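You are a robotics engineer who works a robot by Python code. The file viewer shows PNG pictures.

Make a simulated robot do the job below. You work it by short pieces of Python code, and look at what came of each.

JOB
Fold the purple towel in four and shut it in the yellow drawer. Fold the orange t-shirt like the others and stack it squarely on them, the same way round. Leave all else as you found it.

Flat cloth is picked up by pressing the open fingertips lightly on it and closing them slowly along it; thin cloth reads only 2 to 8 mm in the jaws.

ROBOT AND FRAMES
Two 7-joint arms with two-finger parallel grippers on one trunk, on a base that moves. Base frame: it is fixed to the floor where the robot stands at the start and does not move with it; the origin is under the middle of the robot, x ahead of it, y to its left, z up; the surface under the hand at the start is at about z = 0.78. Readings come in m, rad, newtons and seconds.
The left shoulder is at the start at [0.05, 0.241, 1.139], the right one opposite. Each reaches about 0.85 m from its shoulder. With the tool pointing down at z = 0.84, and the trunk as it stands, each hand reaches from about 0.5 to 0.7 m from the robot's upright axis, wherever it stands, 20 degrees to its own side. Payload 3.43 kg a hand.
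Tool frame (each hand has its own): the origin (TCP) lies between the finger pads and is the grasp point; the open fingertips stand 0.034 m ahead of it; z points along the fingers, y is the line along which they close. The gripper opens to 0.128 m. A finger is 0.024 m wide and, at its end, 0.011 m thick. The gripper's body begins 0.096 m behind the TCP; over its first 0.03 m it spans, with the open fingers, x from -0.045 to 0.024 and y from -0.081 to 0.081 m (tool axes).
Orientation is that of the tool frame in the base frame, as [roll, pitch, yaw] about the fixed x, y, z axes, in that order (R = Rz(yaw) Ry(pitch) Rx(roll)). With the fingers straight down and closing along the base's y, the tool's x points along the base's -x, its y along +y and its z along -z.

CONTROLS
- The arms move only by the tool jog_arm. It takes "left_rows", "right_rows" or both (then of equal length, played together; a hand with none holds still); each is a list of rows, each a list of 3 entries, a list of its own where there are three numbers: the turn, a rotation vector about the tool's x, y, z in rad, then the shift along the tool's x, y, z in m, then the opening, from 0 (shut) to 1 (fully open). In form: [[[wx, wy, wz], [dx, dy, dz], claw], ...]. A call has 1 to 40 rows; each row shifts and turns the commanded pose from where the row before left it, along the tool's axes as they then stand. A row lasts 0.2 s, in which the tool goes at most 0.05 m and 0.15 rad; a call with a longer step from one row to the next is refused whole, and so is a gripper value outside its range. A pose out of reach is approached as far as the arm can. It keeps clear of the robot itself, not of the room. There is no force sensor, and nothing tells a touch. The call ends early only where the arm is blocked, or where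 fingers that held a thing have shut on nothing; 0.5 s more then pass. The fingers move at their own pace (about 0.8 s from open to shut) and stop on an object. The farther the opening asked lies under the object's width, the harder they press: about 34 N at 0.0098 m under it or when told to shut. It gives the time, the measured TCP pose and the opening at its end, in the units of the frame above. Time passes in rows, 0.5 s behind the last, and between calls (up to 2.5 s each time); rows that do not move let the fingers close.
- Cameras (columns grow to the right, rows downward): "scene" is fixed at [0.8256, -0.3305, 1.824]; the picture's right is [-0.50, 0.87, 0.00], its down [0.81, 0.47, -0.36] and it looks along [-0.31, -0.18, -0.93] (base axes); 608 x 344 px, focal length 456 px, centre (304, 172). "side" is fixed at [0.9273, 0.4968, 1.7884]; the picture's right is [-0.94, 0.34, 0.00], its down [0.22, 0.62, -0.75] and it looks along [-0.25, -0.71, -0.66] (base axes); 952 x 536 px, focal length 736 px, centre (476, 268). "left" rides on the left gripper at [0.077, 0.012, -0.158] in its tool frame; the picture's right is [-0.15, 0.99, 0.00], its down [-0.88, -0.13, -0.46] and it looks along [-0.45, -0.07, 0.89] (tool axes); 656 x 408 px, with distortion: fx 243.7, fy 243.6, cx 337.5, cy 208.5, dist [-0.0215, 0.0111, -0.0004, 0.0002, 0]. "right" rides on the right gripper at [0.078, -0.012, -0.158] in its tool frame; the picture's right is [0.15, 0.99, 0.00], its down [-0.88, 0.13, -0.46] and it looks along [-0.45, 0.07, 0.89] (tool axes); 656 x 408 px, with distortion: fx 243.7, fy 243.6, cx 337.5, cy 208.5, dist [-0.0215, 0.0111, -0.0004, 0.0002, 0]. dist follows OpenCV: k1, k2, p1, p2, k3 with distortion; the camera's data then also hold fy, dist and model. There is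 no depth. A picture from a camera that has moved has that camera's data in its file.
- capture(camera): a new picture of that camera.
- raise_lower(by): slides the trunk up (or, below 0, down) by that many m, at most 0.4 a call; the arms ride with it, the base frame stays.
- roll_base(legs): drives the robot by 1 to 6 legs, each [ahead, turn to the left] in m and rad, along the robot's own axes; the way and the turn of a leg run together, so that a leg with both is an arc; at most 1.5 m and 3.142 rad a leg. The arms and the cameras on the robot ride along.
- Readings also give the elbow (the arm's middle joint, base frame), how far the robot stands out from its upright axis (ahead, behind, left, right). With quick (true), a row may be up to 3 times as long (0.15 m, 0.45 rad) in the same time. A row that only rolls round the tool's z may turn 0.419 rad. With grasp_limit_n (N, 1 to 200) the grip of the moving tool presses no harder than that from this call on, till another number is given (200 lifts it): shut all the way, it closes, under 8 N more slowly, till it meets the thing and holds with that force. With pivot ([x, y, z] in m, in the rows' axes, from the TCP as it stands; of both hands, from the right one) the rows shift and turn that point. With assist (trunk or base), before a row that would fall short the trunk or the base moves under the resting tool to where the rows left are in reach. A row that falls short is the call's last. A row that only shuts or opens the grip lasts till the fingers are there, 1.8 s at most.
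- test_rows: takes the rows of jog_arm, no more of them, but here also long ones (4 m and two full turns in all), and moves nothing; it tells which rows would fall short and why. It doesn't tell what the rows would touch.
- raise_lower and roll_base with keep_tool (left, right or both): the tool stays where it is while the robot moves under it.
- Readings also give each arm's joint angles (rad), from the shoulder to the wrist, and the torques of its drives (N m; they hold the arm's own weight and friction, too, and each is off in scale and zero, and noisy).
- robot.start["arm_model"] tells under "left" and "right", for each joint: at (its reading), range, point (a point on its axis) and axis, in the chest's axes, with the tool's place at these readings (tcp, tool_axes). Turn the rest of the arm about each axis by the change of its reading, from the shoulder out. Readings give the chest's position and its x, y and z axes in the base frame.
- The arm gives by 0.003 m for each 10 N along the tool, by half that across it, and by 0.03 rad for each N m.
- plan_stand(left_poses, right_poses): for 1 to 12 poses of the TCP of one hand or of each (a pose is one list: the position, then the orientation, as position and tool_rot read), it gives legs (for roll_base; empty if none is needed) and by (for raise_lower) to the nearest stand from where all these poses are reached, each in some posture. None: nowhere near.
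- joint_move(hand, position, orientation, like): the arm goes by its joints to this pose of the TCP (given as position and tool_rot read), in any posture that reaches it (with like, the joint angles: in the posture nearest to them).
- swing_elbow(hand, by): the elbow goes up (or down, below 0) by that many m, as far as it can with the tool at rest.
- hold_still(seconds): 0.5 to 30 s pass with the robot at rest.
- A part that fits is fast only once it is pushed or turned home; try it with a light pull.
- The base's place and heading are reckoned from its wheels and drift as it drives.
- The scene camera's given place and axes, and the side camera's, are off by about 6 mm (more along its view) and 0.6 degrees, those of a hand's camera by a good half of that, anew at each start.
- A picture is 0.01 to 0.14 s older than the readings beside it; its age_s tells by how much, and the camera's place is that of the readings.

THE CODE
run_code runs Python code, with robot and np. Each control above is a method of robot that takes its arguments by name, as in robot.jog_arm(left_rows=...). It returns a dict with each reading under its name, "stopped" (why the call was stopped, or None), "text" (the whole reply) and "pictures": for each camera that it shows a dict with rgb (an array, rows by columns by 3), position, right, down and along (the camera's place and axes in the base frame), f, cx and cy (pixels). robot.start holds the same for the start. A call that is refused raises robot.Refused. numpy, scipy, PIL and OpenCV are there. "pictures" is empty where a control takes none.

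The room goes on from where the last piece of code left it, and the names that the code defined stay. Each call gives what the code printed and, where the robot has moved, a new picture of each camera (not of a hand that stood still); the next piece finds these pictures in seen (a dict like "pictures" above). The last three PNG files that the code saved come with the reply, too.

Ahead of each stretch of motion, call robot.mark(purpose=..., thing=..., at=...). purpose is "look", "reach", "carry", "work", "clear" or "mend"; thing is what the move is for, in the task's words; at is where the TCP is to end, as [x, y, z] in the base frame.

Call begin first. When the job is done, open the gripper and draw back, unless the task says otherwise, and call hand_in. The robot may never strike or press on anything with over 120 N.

Request:
begin()

```text
The code runs in /workdir/runs/start0.
time: 0.0
left_position: [0.4398, -0.0206, 0.9717]
left_tool_rot: [-3.138, -0.004, -3.136]
left_width: 0.128
left_joint angles: [1.649, 0.145, -1.452, 1.494, 1.644, -1.703, 1.365]
left_joint torques: [12.69, 0.22, 9.7, -0.63, 0.14, 0.12, -0.3]
left_elbow: [0.358, 0.266, 1.166]
right_position: [0.3497, -0.483, 1.0206]
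right_tool_rot: [-3.14, -0.002, 3.142]
right_width: 0.128
right_joint angles: [2.733, 1.527, -2.384, 1.834, 1.705, -1.897, 0.311]
right_joint torques: [5.49, -9.43, 6.65, 0.31, -0.12, 0.08, 0.06]
right_elbow: [0.074, -0.55, 1.158]
trunk travel left (down, up): [-0.31, 0.091]
robot x, y, heading: [0.0013, -0.0012, -0.0]
stands out: [0.48, 0.28, 0.32, 0.61]
chest position: [-0.0, -0.0, 1.1392]
chest axes: [[1.0, 0.0, 0.0], [0.0, 1.0, 0.0], [0.0, 0.0, 1.0]]
at 0 s; pictures: scene, right, left, side
```

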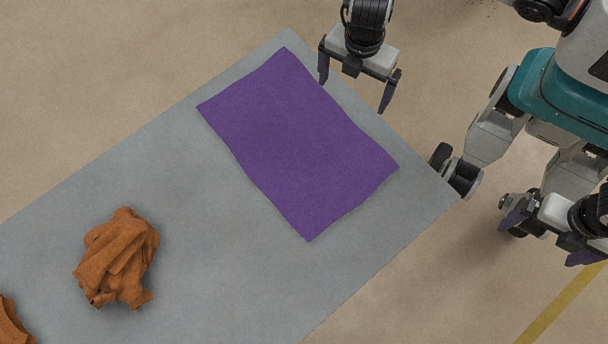

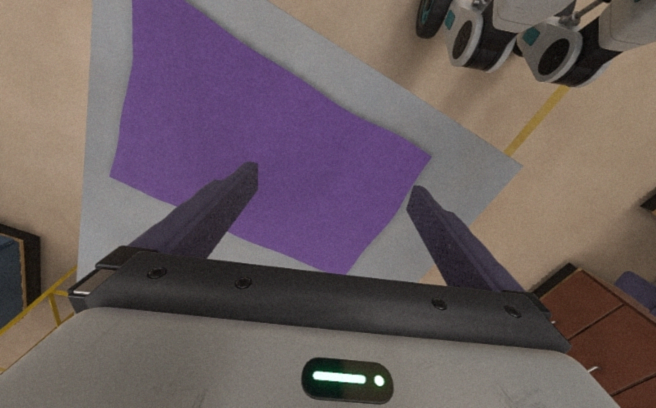

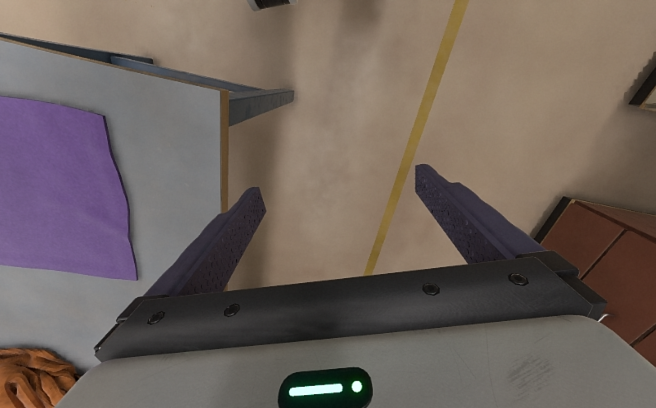

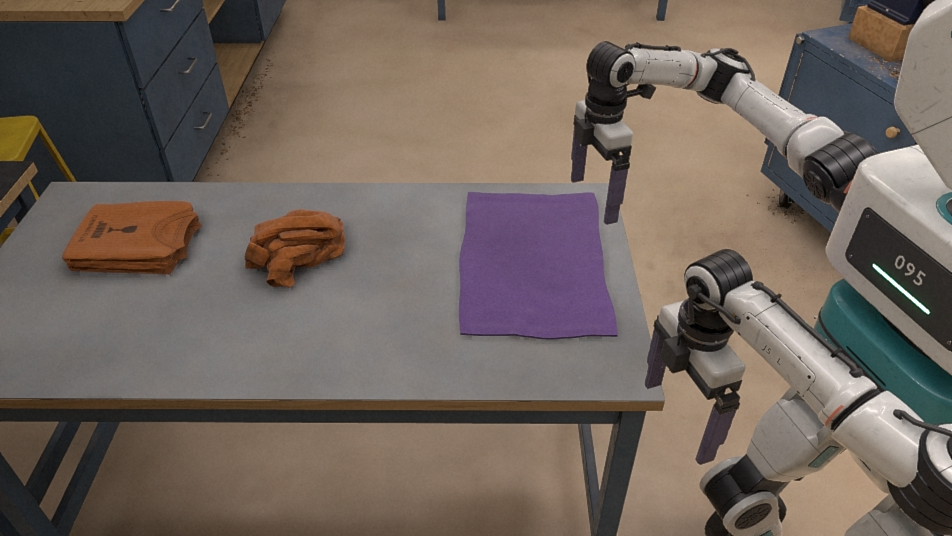

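```python
import numpy as np, cv2
from PIL import Image
print(robot.start.keys())
for k,v in robot.start.items():
    if k not in('pictures','text'): print(k, v)
P=robot.start['pictures']
for k,v in P.items():
    print(k,{a:b for a,b in v.items() if a!='rgb'})
def sv(name,rgb,s=2,box=None):
    im=Image.fromarray(rgb)
    if box: im=im.crop(box)
    im=im.resize((int(im.width*s),int(im.height*s)),Image.LANCZOS); im.save(name)
sv('a.png',P['side']['rgb'],2)
sv('b.png',P['right']['rgb'],2)
sv('c.png',P['side']['rgb'],5,(40,170,360,300))
```

```text
dict_keys(['stopped', 'text', 'time', 'left_position', 'left_tool_rot', 'left_width', 'left_joint angles', 'left_joint torques', 'left_elbow', 'right_position', 'right_tool_rot', 'right_width', 'right_joint angles', 'right_joint torques', 'right_elbow', 'trunk travel left (down, up)', 'robot x, y, heading', 'stands out', 'chest position', 'chest axes', 'pictures', 'arm_model'])
stopped None
time 0.0
left_position [0.4398, -0.0206, 0.9717]
left_tool_rot [-3.138, -0.004, -3.136]
left_width 0.128
left_joint angles [1.649, 0.145, -1.452, 1.494, 1.644, -1.703, 1.365]
left_joint torques [12.69, 0.22, 9.7, -0.63, 0.14, 0.12, -0.3]
left_elbow [0.358, 0.266, 1.166]
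right_position [0.3497, -0.483, 1.0206]
right_tool_rot [-3.14, -0.002, 3.142]
right_width 0.128
right_joint angles [2.733, 1.527, -2.384, 1.834, 1.705, -1.897, 0.311]
right_joint torques [5.49, -9.43, 6.65, 0.31, -0.12, 0.08, 0.06]
right_elbow [0.074, -0.55, 1.158]
trunk travel left (down, up) [-0.31, 0.091]
robot x, y, heading [0.0013, -0.0012, -0.0]
stands out [0.48, 0.28, 0.32, 0.61]
chest position [-0.0, -0.0, 1.1392]
chest axes [[1.0, 0.0, 0.0], [0.0, 1.0, 0.0], [0.0, 0.0, 1.0]]
arm_model {'left': {'at': [1.65003, 0.14573, -1.45264, 1.49435, 1.64427, -1.70292, 1.36397], 'range': [[-1.15192, 2.96706], [-0.40143, 2.56563], [-2.56563, 2.56563], [0.03491, 2.51327], [-2.86234, 2.86234], [-2.00713, 2.00713], [-3.00197, 3.00197]], 'point': [[0.05, 0.1767, 0.0], [0.05, 0.2411, 0.0], [0.1417, 0.2546, 0.0073], [0.3584, 0.2665, 0.0269], [0.398, 0.1779, 0.0411], [0.4407, -0.0197, 0.0686], [0.4405, -0.0199, 0.0136]], 'axis': [[0.0, -1.0, 0.0], [-0.0792, 0.0, 0.9969], [-0.9863, -0.1451, -0.0783], [0.0957, -0.1167, -0.9885], [-0.2093, 0.9685, -0.1346], [-0.9776, -0.2106, 0.0045], [0.0038, 0.0038, 1.0]], 'slides': [False, False, False, False, False, False, False], 'tcp': [0.4398, -0.0206, -0.1674], 'tool_axes': [[-1.0, -0.0055, 0.0038], [-0.0055, 1.0, -0.0037], [-0.0038, -0.0038, -1.0]]}, 'right': {'at': [2.73388, 1.52786, -2.38429, 1.83452, 1.70484, -1.8977, 0.31032], 'range': [[-1.15192, 2.96706], [-0.40143, 2.56563], [-2.56563, 2.56563], [0.03491, 2.51327], [-2.86234, 2.86234], [-2.00713, 2.00713], [-3.00197, 3.00197]], 'point': [[0.05, -0.1768, 0.0], [0.05, -0.2412, 0.0], [0.0516, -0.3341, 0.0037], [0.0741, -0.5503, 0.019], [0.1659, -0.5417, 0.0523], [0.35, -0.4828, 0.1175], [0.3499, -0.4828, 0.0625]], 'axis': [[0.0, -1.0, 0.0], [0.918, 0.0, -0.3966], [0.017, -0.9991, 0.0393],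 [-0.3427, 0.0311, 0.9389], [0.9024, 0.2888, 0.3198], [0.3047, -0.9525, 0.0005], [-0.0012, -0.0009, -1.0]], 'slides': [False, False, False, False, False, False, False], 'tcp': [0.3497, -0.483, -0.1185], 'tool_axes': [[-1.0, 0.0007, 0.0012], [0.0007, 1.0, -0.0009], [-0.0012, -0.0009, -1.0]]}}
scene {'position': array([ 0.8256, -0.3305,  1.824 ]), 'right': array([-0.5004,  0.8658,  0.    ]), 'down': array([ 0.8078,  0.4669, -0.3599]), 'along': array([-0.3116, -0.1801, -0.933 ]), 'f': 455.9, 'cx': 304.0, 'cy': 172.0, 'age_s': 0.034}
right {'position': array([ 0.2725, -0.4941,  1.1802]), 'right': array([-1.463e-01,  9.892e-01,  6.000e-04]), 'down': array([0.8816, 0.13  , 0.4537]), 'along': array([ 0.4488,  0.0668, -0.8911]), 'f': 243.7, 'cx': 337.5, 'cy': 208.5, 'fy': 243.6, 'dist': array([-0.0215,  0.0111, -0.0004,  0.0002,  0.    ]), 'model': 'radial', 'age_s': 0.04}
left {'position': array([ 0.3633, -0.0081,  1.1289]), 'right': array([ 0.1404,  0.9901, -0.0031]), 'down': array([ 0.8835, -0.1239,  0.4519]), 'along': array([ 0.4471, -0.0662, -0.8921]), 'f': 243.7, 'cx': 337.5, 'cy': 208.5, 'fy': 243.6, 'dist': array([-0.0215,  0.0111, -0.0004,  0.0002,  0.    ]), 'model': 'radial', 'age_s': 0.053}
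side {'position': array([0.9273, 0.4968, 1.7884]), 'right': array([-0.9421,  0.3353,  0.    ]), 'down': array([ 0.2208,  0.6202, -0.7527]), 'along': array([-0.2524, -0.7091, -0.6583]), 'f': 736.3, 'cx': 476.0, 'cy': 268.0, 'age_s': 0.041}
at 0 s; pictures: a.png, b.png, c.png
```

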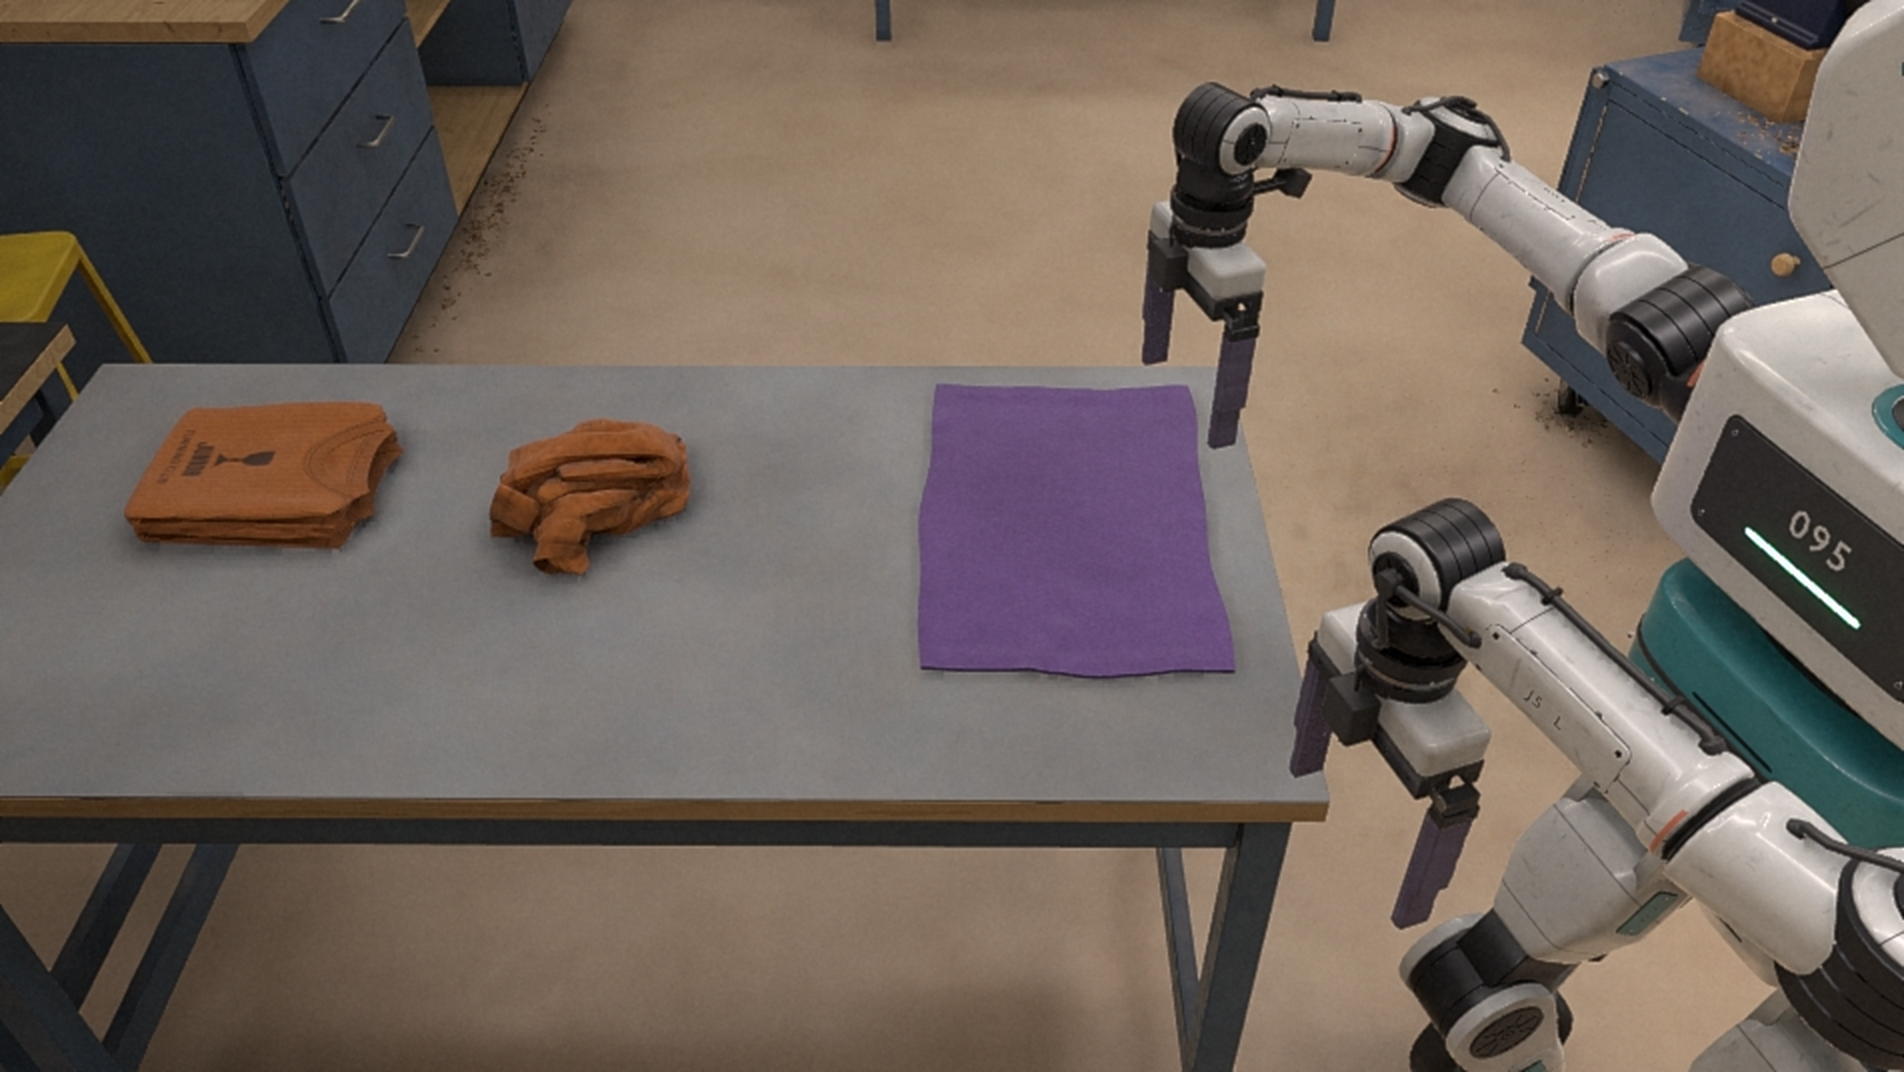

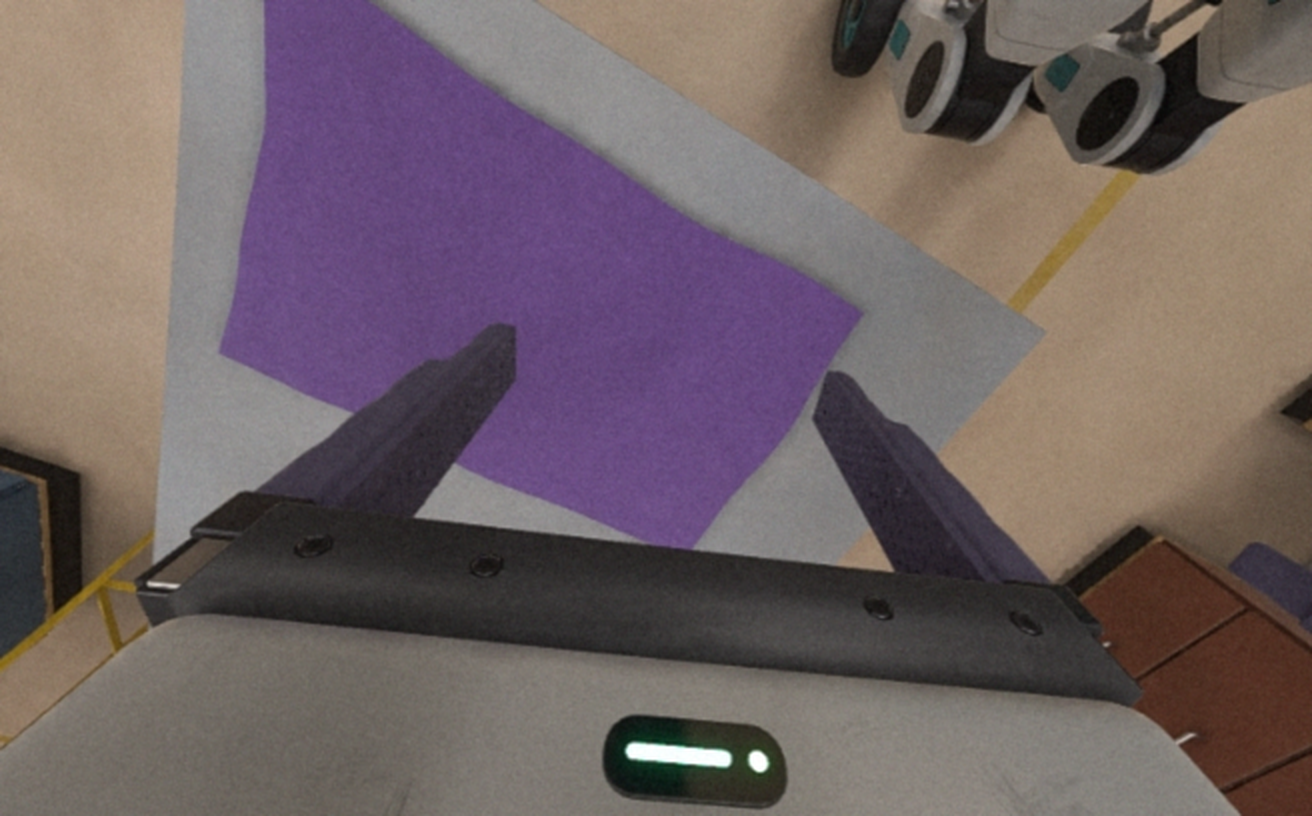

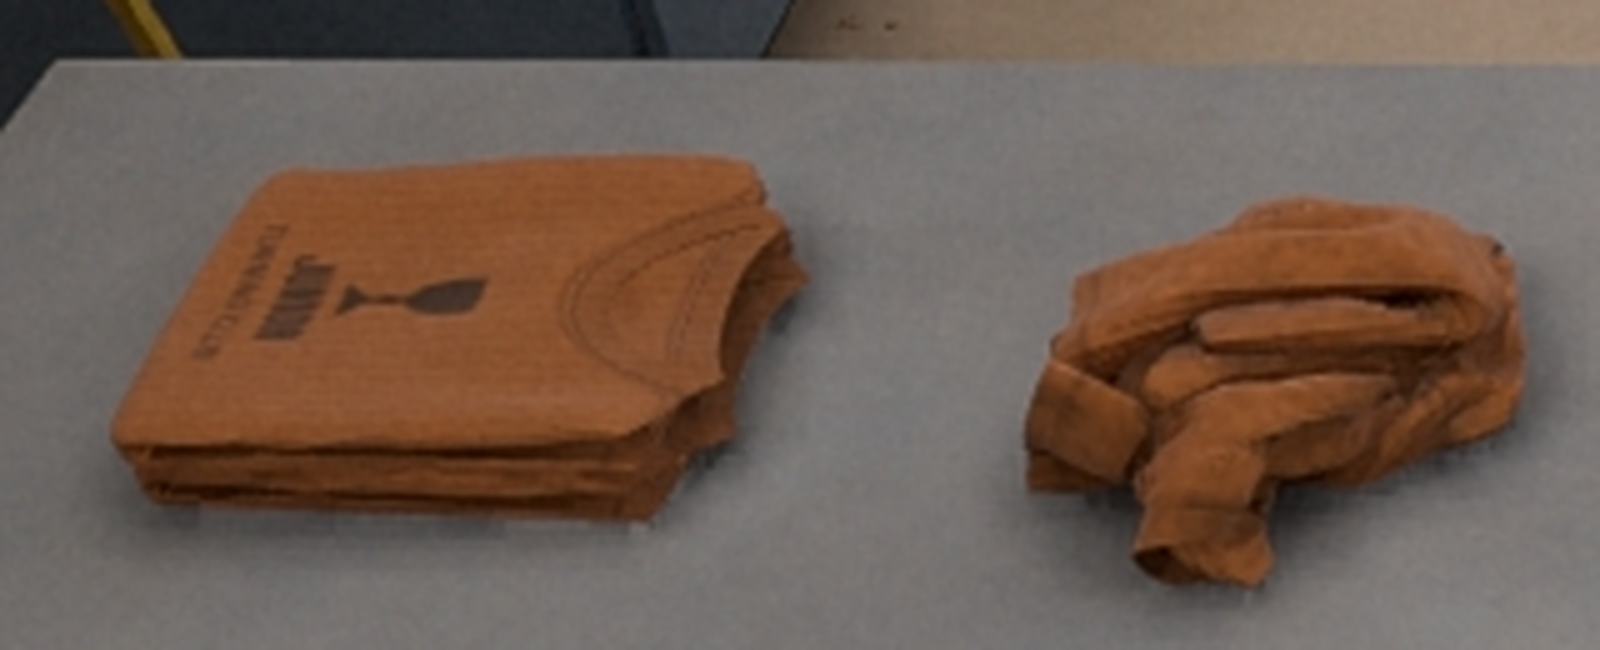

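```python
from scipy.spatial.transform import Rotation as Rot
def ray(c,u,v):
    if 'dist' in c and c.get('dist') is not None:
        K=np.array([[c['f'],0,c['cx']],[0,c.get('fy',c['f']),c['cy']],[0,0,1]])
        x,y=cv2.undistortPoints(np.array([[[u,v]]],float),K,np.array(c['dist']))[0,0]
    else:
        x,y=(u-c['cx'])/c['f'],(v-c['cy'])/c['f']
    d=np.array(c['along'])+x*np.array(c['right'])+y*np.array(c['down'])
    return np.array(c['position']),d/np.linalg.norm(d)
def onz(c,u,v,z=0.78):
    o,d=ray(c,u,v); return o+d*(z-o[2])/d[2]
def proj(c,p):
    p=np.atleast_2d(p)-np.array(c['position'])
    X=np.stack([p@c['right'],p@c['down'],p@c['along']],1)
    x=X[:,0]/X[:,2];y=X[:,1]/X[:,2]
    if 'dist' in c and c.get('dist') is not None:
        k1,k2,p1,p2,k3=c['dist']; r2=x*x+y*y; f=1+k1*r2+k2*r2*r2+k3*r2**3
        x,y=x*f+2*p1*x*y+p2*(r2+2*x*x), y*f+p1*(r2+2*y*y)+2*p2*x*y
    return np.stack([c['cx']+c['f']*x,c['cy']+c.get('fy',c['f'])*y],1)
def tri(*obs):
    A=np.zeros((3,3));b=np.zeros(3);rs=[]
    for c,u,v in obs:
        o,d=ray(c,u,v);M=np.eye(3)-np.outer(d,d);A+=M;b+=M@o;rs.append((o,M))
    p=np.linalg.solve(A,b)
    return p,[float(np.linalg.norm(M@(p-o))) for o,M in rs]
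np.set_printoptions(precision=4,suppress=True)
S,D,Rr,L=P['scene'],P['side'],P['right'],P['left']
print('towel')
print(tri((S,285,46),(D,595,193)))
print(tri((S,196,106),(D,467.5,192),(Rr,110,176)))
print(tri((S,308,242),(D,460,333.5)))
print(tri((S,399,167),(D,617,335),(Rr,431,157),(L,104,115)))
print('table')
print(tri((S,462,198),(D,664,401),(Rr,522,165),(L,220,90)))
for uv in [(52,182),(0,248),(0,398),(664,401),(606,183)]: print(uv,onz(D,*uv))
for uv in [(289,28),(462,198),(0,224),(303,343)]: print(uv,onz(S,*uv))
for uv in [(63,257),(94,204),(190,202),(170,258)]: print(uv,onz(D,*uv,0.82))
```

```text
towel
(array([ 0.1727, -0.7699,  0.7629]), [0.0012142193460058118, 0.0012142193460056912])
(array([ 0.4645, -0.8622,  0.7808]), [0.0065197229454003625, 0.006571001327735878, 0.003964423847366453])
(array([ 0.623 , -0.4392,  0.7619]), [0.0036957833863371474, 0.003695783386337155])
(array([ 0.3525, -0.3279,  0.7799]), [0.00883007370753062, 0.0063479542785778754, 0.00489596399424645, 0.0007720422153552621])
table
(array([ 0.3452, -0.1633,  0.7726]), [0.006611250684978266, 0.00512098543946407, 0.003574358589507221, 0.001007819553850525])
(52, 182) [ 1.3946 -1.2263  0.78  ]
(0, 248) [ 1.4816 -0.9936  0.78  ]
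(0, 398) [ 1.4315 -0.5437  0.78  ]
(664, 401) [ 0.3521 -0.1526  0.78  ]
(606, 183) [ 0.1433 -0.7765  0.78  ]
(289, 28) [ 0.1244 -0.7842  0.78  ]
(462, 198) [ 0.345 -0.17   0.78 ]
(0, 224) [ 0.948  -1.0852  0.78  ]
(303, 343) [ 0.8183 -0.3372  0.78  ]
(63, 257) [ 1.3355 -0.8598  0.82  ]
(94, 204) [ 1.282  -1.0336  0.82  ]
(190, 202) [ 1.081 -0.97   0.82 ]
(170, 258) [ 1.1307 -0.7836  0.82  ]
at 0 s; pictures: none, as the robot has not moved
```

```python
sv('a.png',P['left']['rgb'],2.5)
sv('b.png',P['scene']['rgb'],3)
sv('c.png',P['right']['rgb'],5,(456,160,656,408))
print([m for m in dir(robot) if not m.startswith('_')])
import inspect
for m in ['jog_arm','test_rows','roll_base','plan_stand','joint_move','capture','mark','raise_lower','swing_elbow']:
    try: print(m,inspect.signature(getattr(robot,m)), getattr(robot,m).__doc__)
    except Exception as e: print(m,e)
```

```text
['Refused', 'start']
jog_arm (**given) None
test_rows (**given) None
roll_base (**given) None
plan_stand (**given) None
joint_move (**given) None
capture (**given) None
mark (**given) None
raise_lower (**given) None
swing_elbow (**given) None
at 0 s; pictures: a.png, b.png, c.png
```

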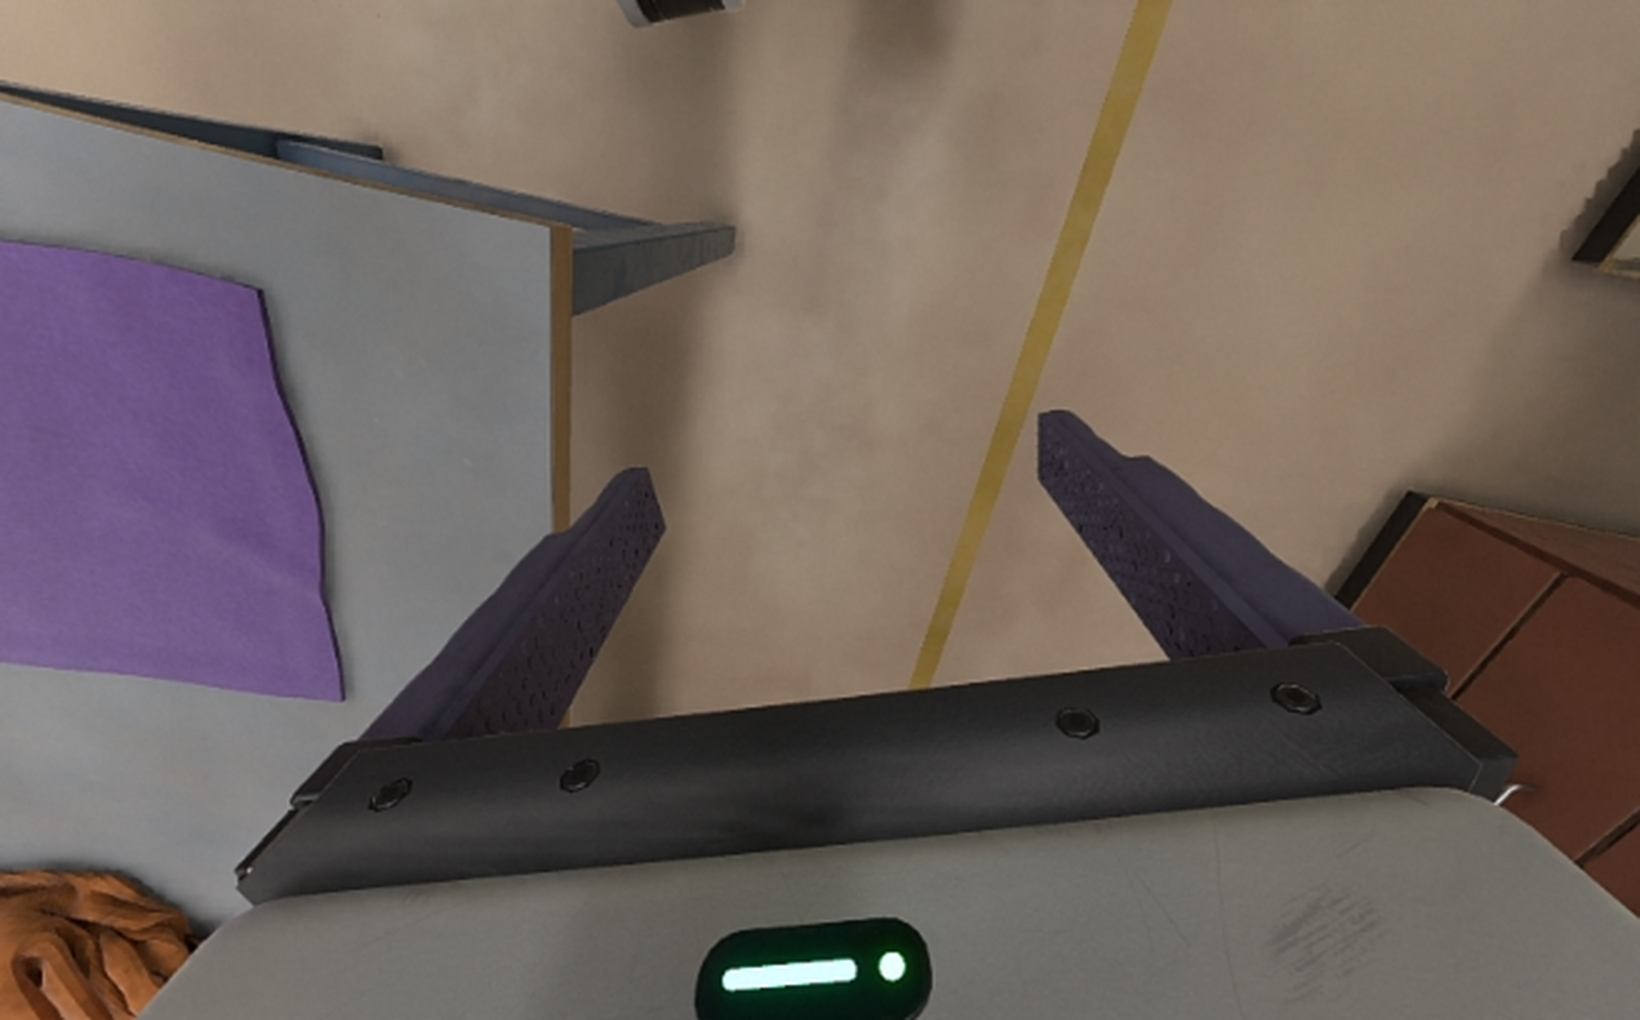

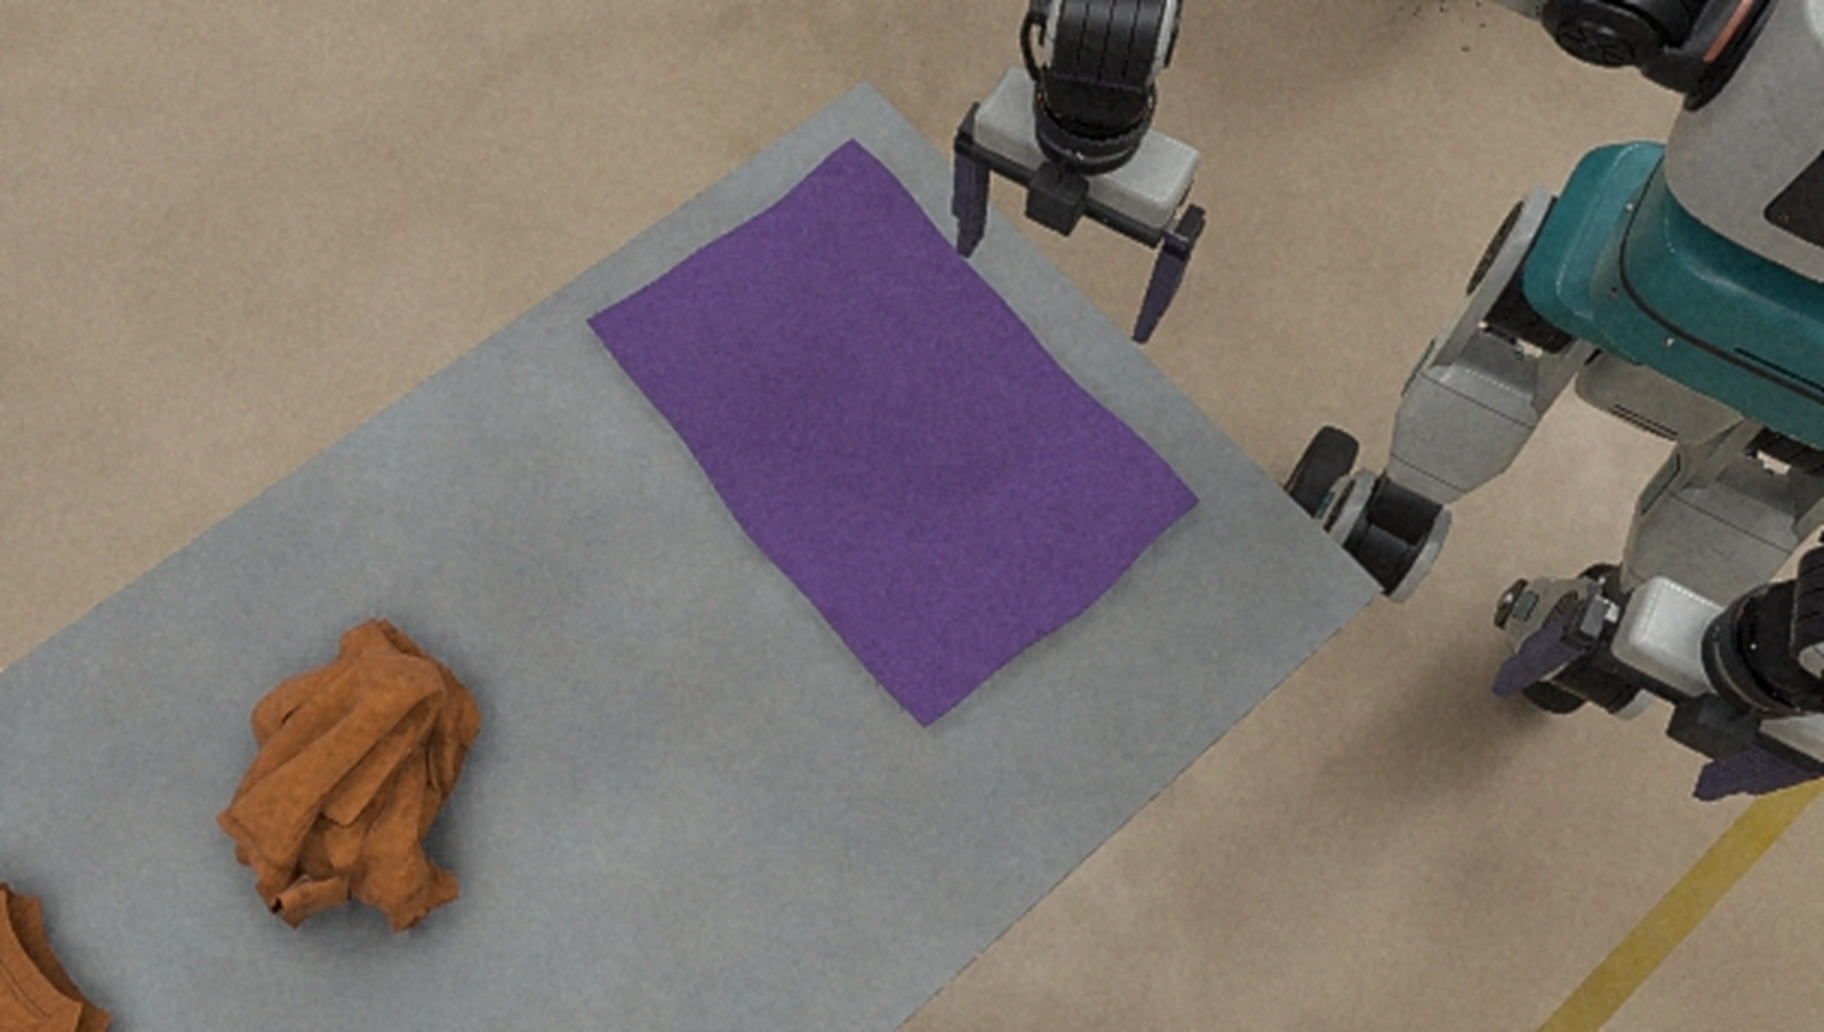

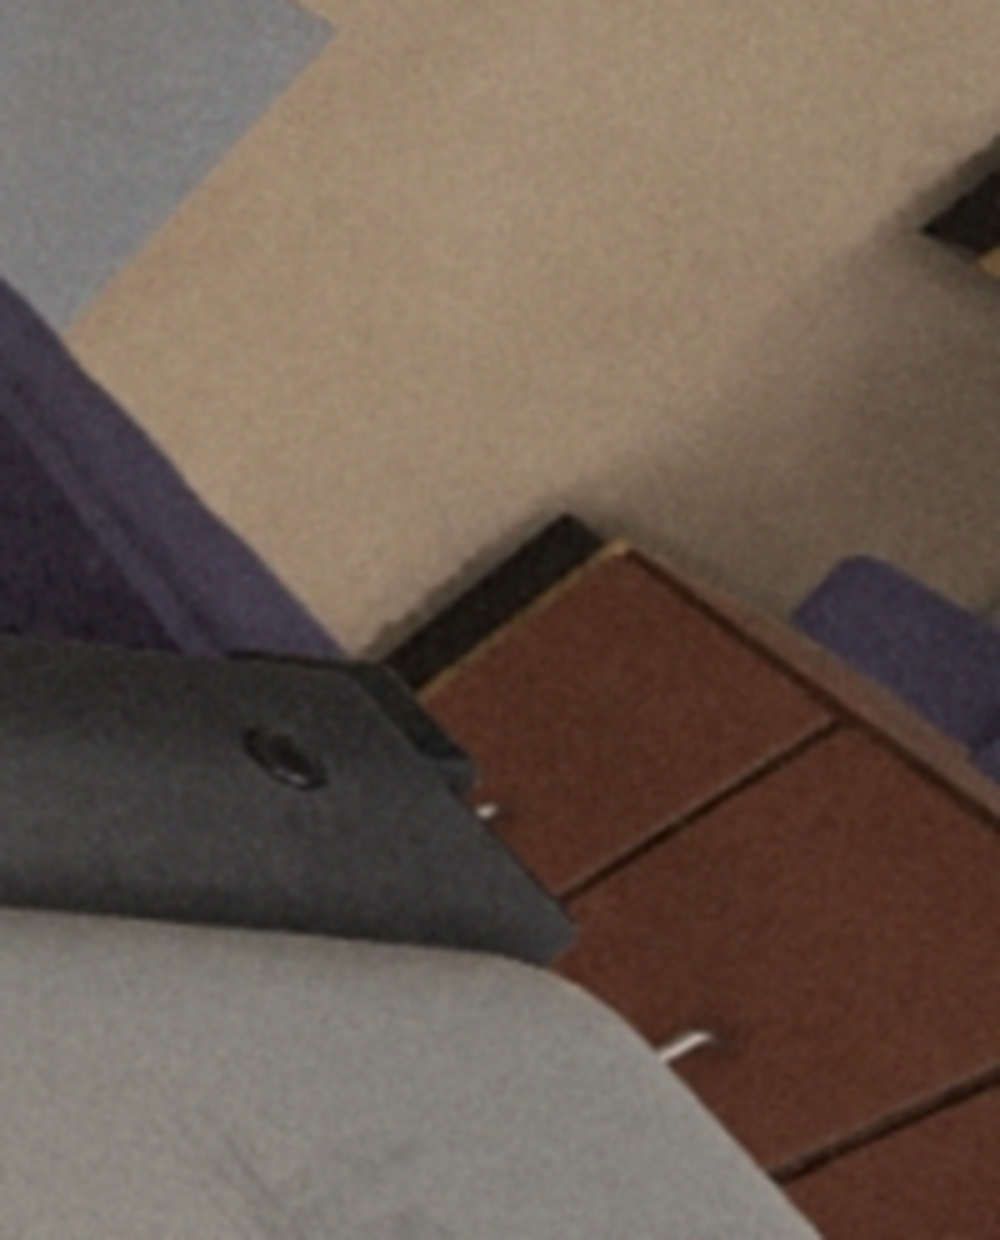

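```python
D0=np.diag([-1.,1,-1])
def Rz(a): return Rot.from_euler('z',a).as_matrix()
def Ry(a): return Rot.from_euler('y',a).as_matrix()
def Rx(a): return Rot.from_euler('x',a).as_matrix()
rad=np.radians; deg=np.degrees
def ori(yaw,tilt=0,roll=0,spin=0):
    # degrees. yaw: heading of the hand's "forward" (-x tool); tilt: fingers lean forward; roll: fingers lean to the left; spin about the fingers
    return Rz(rad(yaw))@Rx(rad(roll))@Ry(-rad(tilt))@Rz(rad(spin))@D0
def rpy(R): return Rot.from_matrix(R).as_euler('xyz').tolist()
st={}; cmd={}; LOG=[]
def upd(r,sync=()):
    for k,v in r.items():
        if k not in('pictures','text'): st[k]=v
    for h in sync:
        g=cmd[h][2] if h in cmd else 1.0
        cmd[h]=[np.array(st[h+'_position']),Rot.from_euler('xyz',st[h+'_tool_rot']).as_matrix(),g]
def meas(h): return np.array(st[h+'_position']),Rot.from_euler('xyz',st[h+'_tool_rot']).as_matrix()
upd(robot.start,('left','right'))
def mkrows(start,poses):
    p,R=start[0],start[1]; rows=[]
    for q,Q,g in poses:
        w=Rot.from_matrix(R.T@Q).as_rotvec(); d=R.T@(np.array(q)-p)
        rows.append([w.tolist(),d.tolist(),float(g)]); p,R=np.array(q),Q
    return rows
def nseg(a,b,v,w):
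    return max(1,int(np.ceil(max(np.linalg.norm(np.array(b[0])-a[0])/v,np.linalg.norm(Rot.from_matrix(a[1].T@b[1]).as_rotvec())/w)-1e-9)))
def lerp(a,b,t):
    return [np.array(a[0])+(np.array(b[0])-a[0])*t, a[1]@Rot.from_rotvec(Rot.from_matrix(a[1].T@b[1]).as_rotvec()*t).as_matrix(), a[2]+(b[2]-a[2])*t]
def build(way):
    # way: list of dicts {left:(p,R,g), right:(p,R,g), v:, w:, n:}; None entries keep the last value
    hs=[h for h in('left','right') if any(h in s for s in way)]
    cur={h:list(cmd[h]) for h in hs}; out={h:[] for h in hs}
    for s in way:
        tg={}
        for h in hs:
            t=list(s.get(h,(None,None,None)))+[None]*3
            tg[h]=[np.array(t[0],float) if t[0] is not None else cur[h][0], t[1] if t[1] is not None else cur[h][1], t[2] if t[2] is not None else cur[h][2]]
        n=max([nseg(cur[h],tg[h],s.get('v',0.045),s.get('w',0.14)) for h in hs]+[s.get('n',1)])
        for h in hs:
            for i in range(1,n+1): out[h].append(lerp(cur[h],tg[h],i/n))
        cur=tg
    return out
def test(way):
    out=build(way); n=len(next(iter(out.values())))
    k=int(np.ceil(n/40))
    kw={h+'_rows':mkrows(cmd[h],out[h][(n-1)%k::k]) for h in out}
    r=robot.test_rows(**kw); print(n,'rows;',r['text']); return r
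def show():
    for h in('left','right'):
        p,R=meas(h)
        print(h,p,'err',(p-cmd[h][0])*1000,'mm rot',round(float(np.linalg.norm(Rot.from_matrix(R.T@cmd[h][1]).as_rotvec())),3),'w',st[h+'_width'],'elbow',st[h+'_elbow'],'q',st[h+'_joint angles'])
    print('t',st['time'],'base',st['robot x, y, heading'],'chest',st['chest position'],'out',st['stands out'])
def go(way,quiet=False,**kw):
    out=build(way); n=len(next(iter(out.values()))); r=None
    for i in range(0,n,40):
        a={h+'_rows':mkrows(cmd[h],out[h][i:i+40]) for h in out}
        r=robot.jog_arm(**a,**kw); upd(r)
        for h in out: cmd[h]=list(out[h][min(n,i+40)-1])
        if r['stopped']:
            print('STOPPED',r['stopped']); print(r['text']); upd(r,tuple(out)); break
    if not quiet: show()
    return r
way=[dict(left=([0.42,0.45,1.12],ori(70,62),1))]
r=test(way)
```

```text
12 rows; every row is in reach
at 0 s; pictures: scene, side
```

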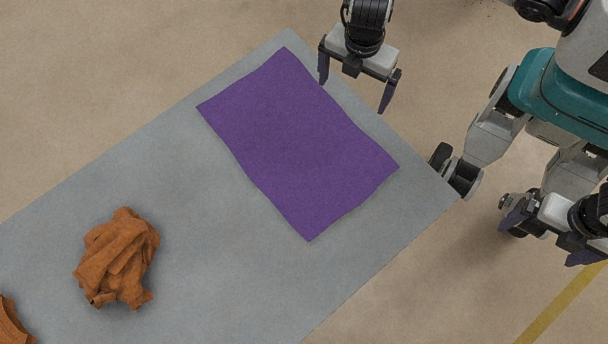

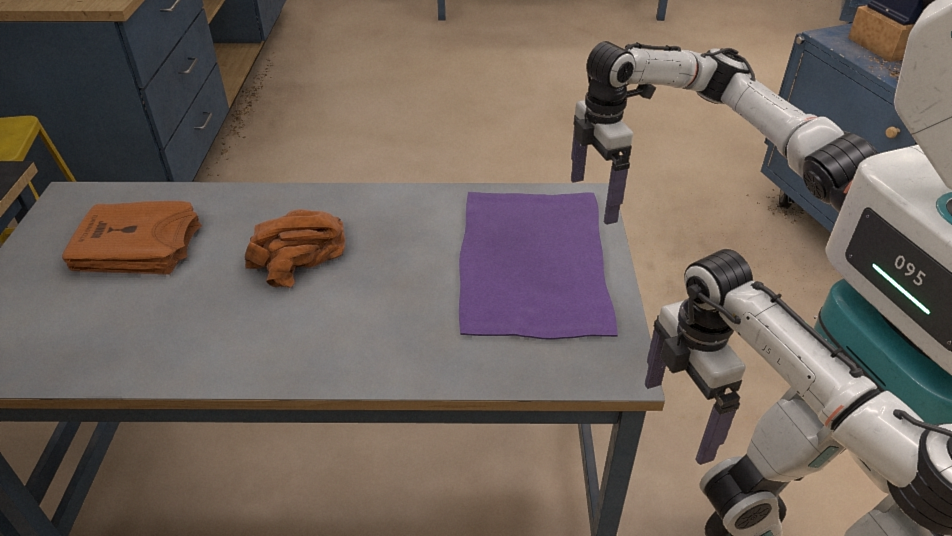

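```python
P0=robot.start['pictures']
robot.mark(purpose='look',thing='yellow drawer',at=[0.42,0.45,1.12])
r=go(way)
print(r['pictures'].keys())
c=robot.capture(camera='left')['pictures']['left']; LOOK1=c
sv('a.png',c['rgb'][::-1,::-1],2.5)
```

```text
left [0.42   0.4505 1.1206] err [0.  0.5 0.6] mm rot 0.002 w 0.128 elbow [0.169, 0.491, 1.28] q [2.512, 0.984, -2.321, 2.199, 1.103, -2.009, 2.08]
right [ 0.3497 -0.4831  1.0204] err [ 0.  -0.1 -0.2] mm rot 0.001 w 0.128 elbow [0.074, -0.55, 1.158] q [2.733, 1.529, -2.384, 1.834, 1.703, -1.897, 0.311]
t 3.0 base [0.0013, -0.0012, -0.0] chest [0.0001, -0.0001, 1.1396] out [0.5, 0.28, 0.56, 0.61]
dict_keys([])
at 3 s; pictures: scene, left, side, a.png
```

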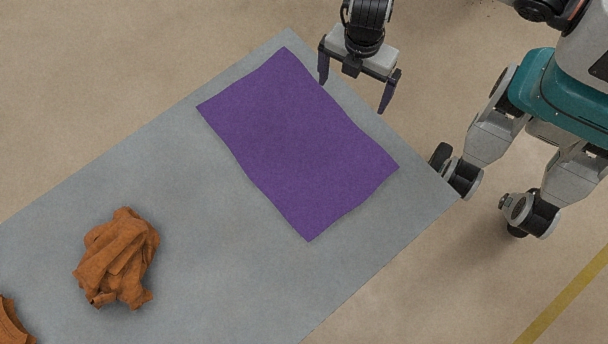

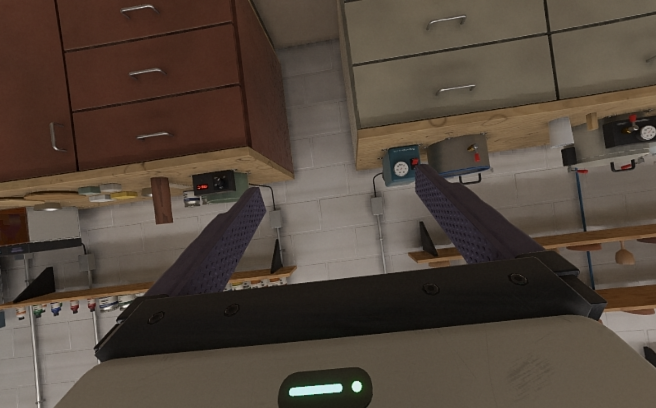

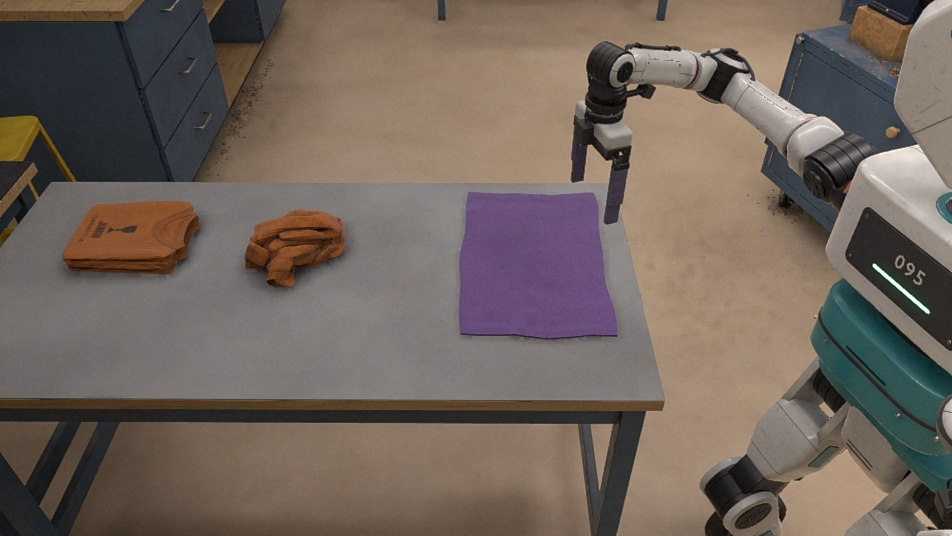

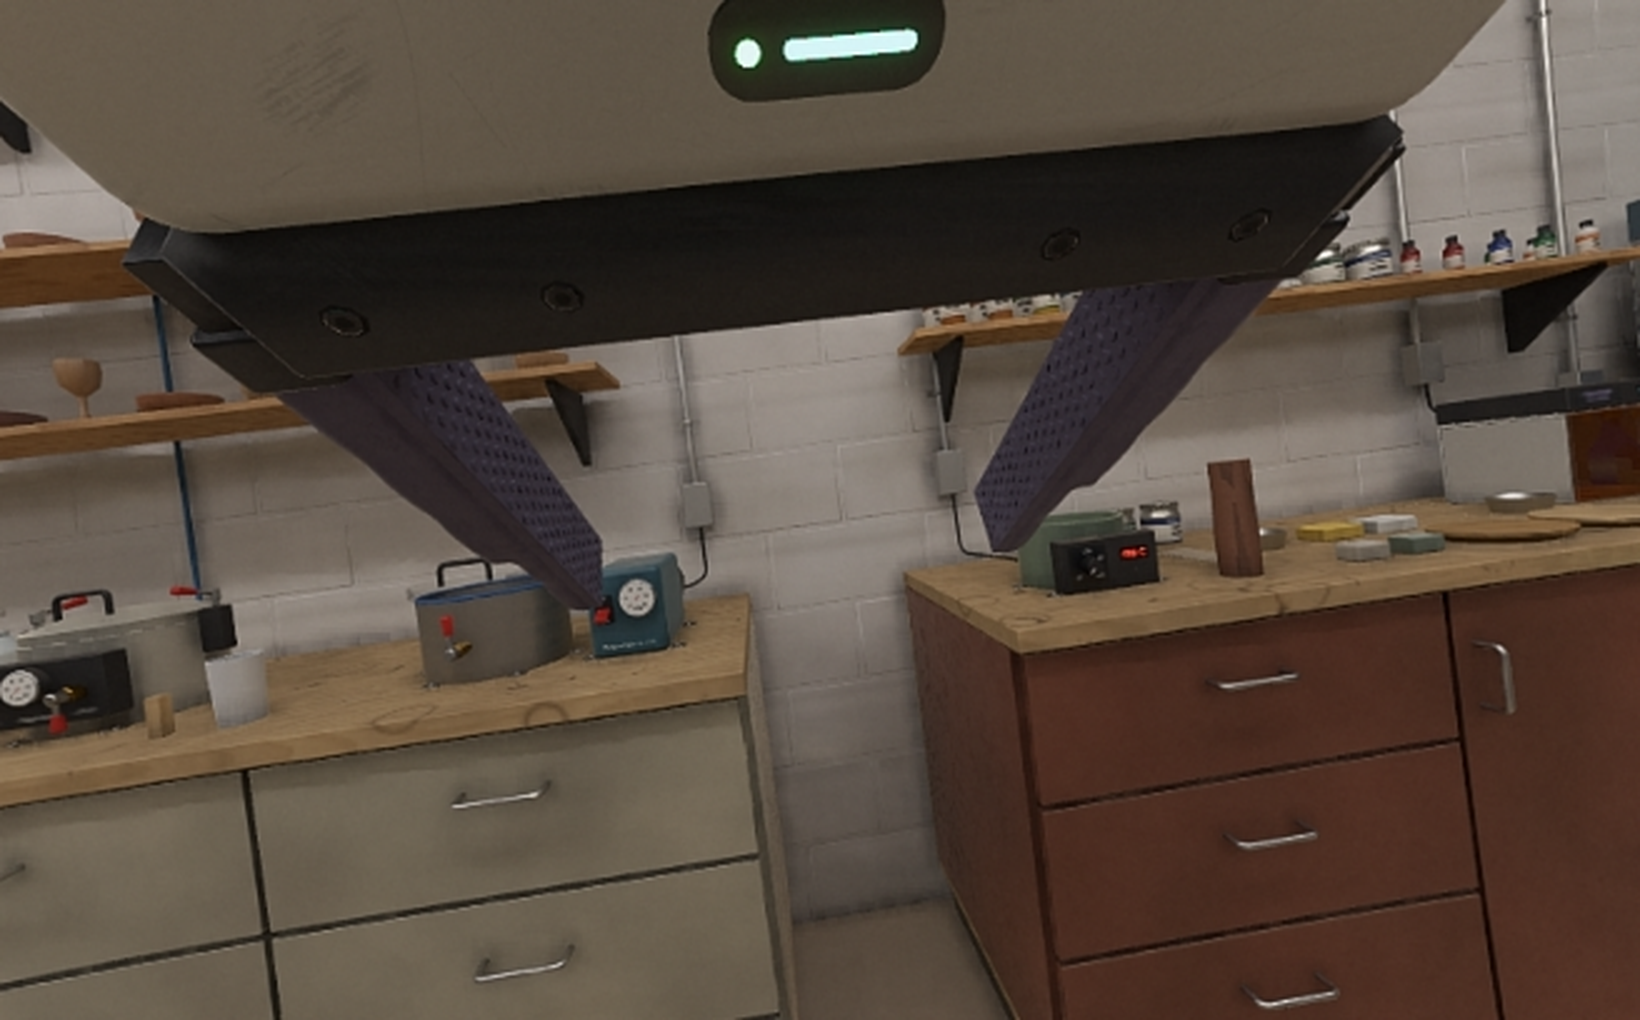

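```python
way=[dict(left=([0.56,0.2,1.16],ori(-15,55),1))]
r=test(way)
if 'every row' in r['text']:
    robot.mark(purpose='look',thing='yellow drawer',at=[0.56,0.2,1.16])
    r=go(way)
    c=robot.capture(camera='left')['pictures']['left']; LOOK2=c
    sv('a.png',c['rgb'][::-1,::-1],2.5)
```

```text
11 rows; every row is in reach
left [0.5598 0.2    1.1605] err [-0.2  0.   0.5] mm rot 0.004 w 0.128 elbow [0.189, 0.486, 1.27] q [2.368, 0.969, -1.99, 2.018, 1.346, -0.941, 0.93]
right [ 0.3497 -0.4831  1.0206] err [ 0.  -0.1  0. ] mm rot 0.0 w 0.128 elbow [0.074, -0.55, 1.158] q [2.733, 1.529, -2.384, 1.834, 1.703, -1.897, 0.311]
t 5.7 base [0.0013, -0.0012, -0.0] chest [-0.0001, -0.0001, 1.1395] out [0.61, 0.28, 0.55, 0.61]
at 6 s; pictures: scene, left, side, a.png
```

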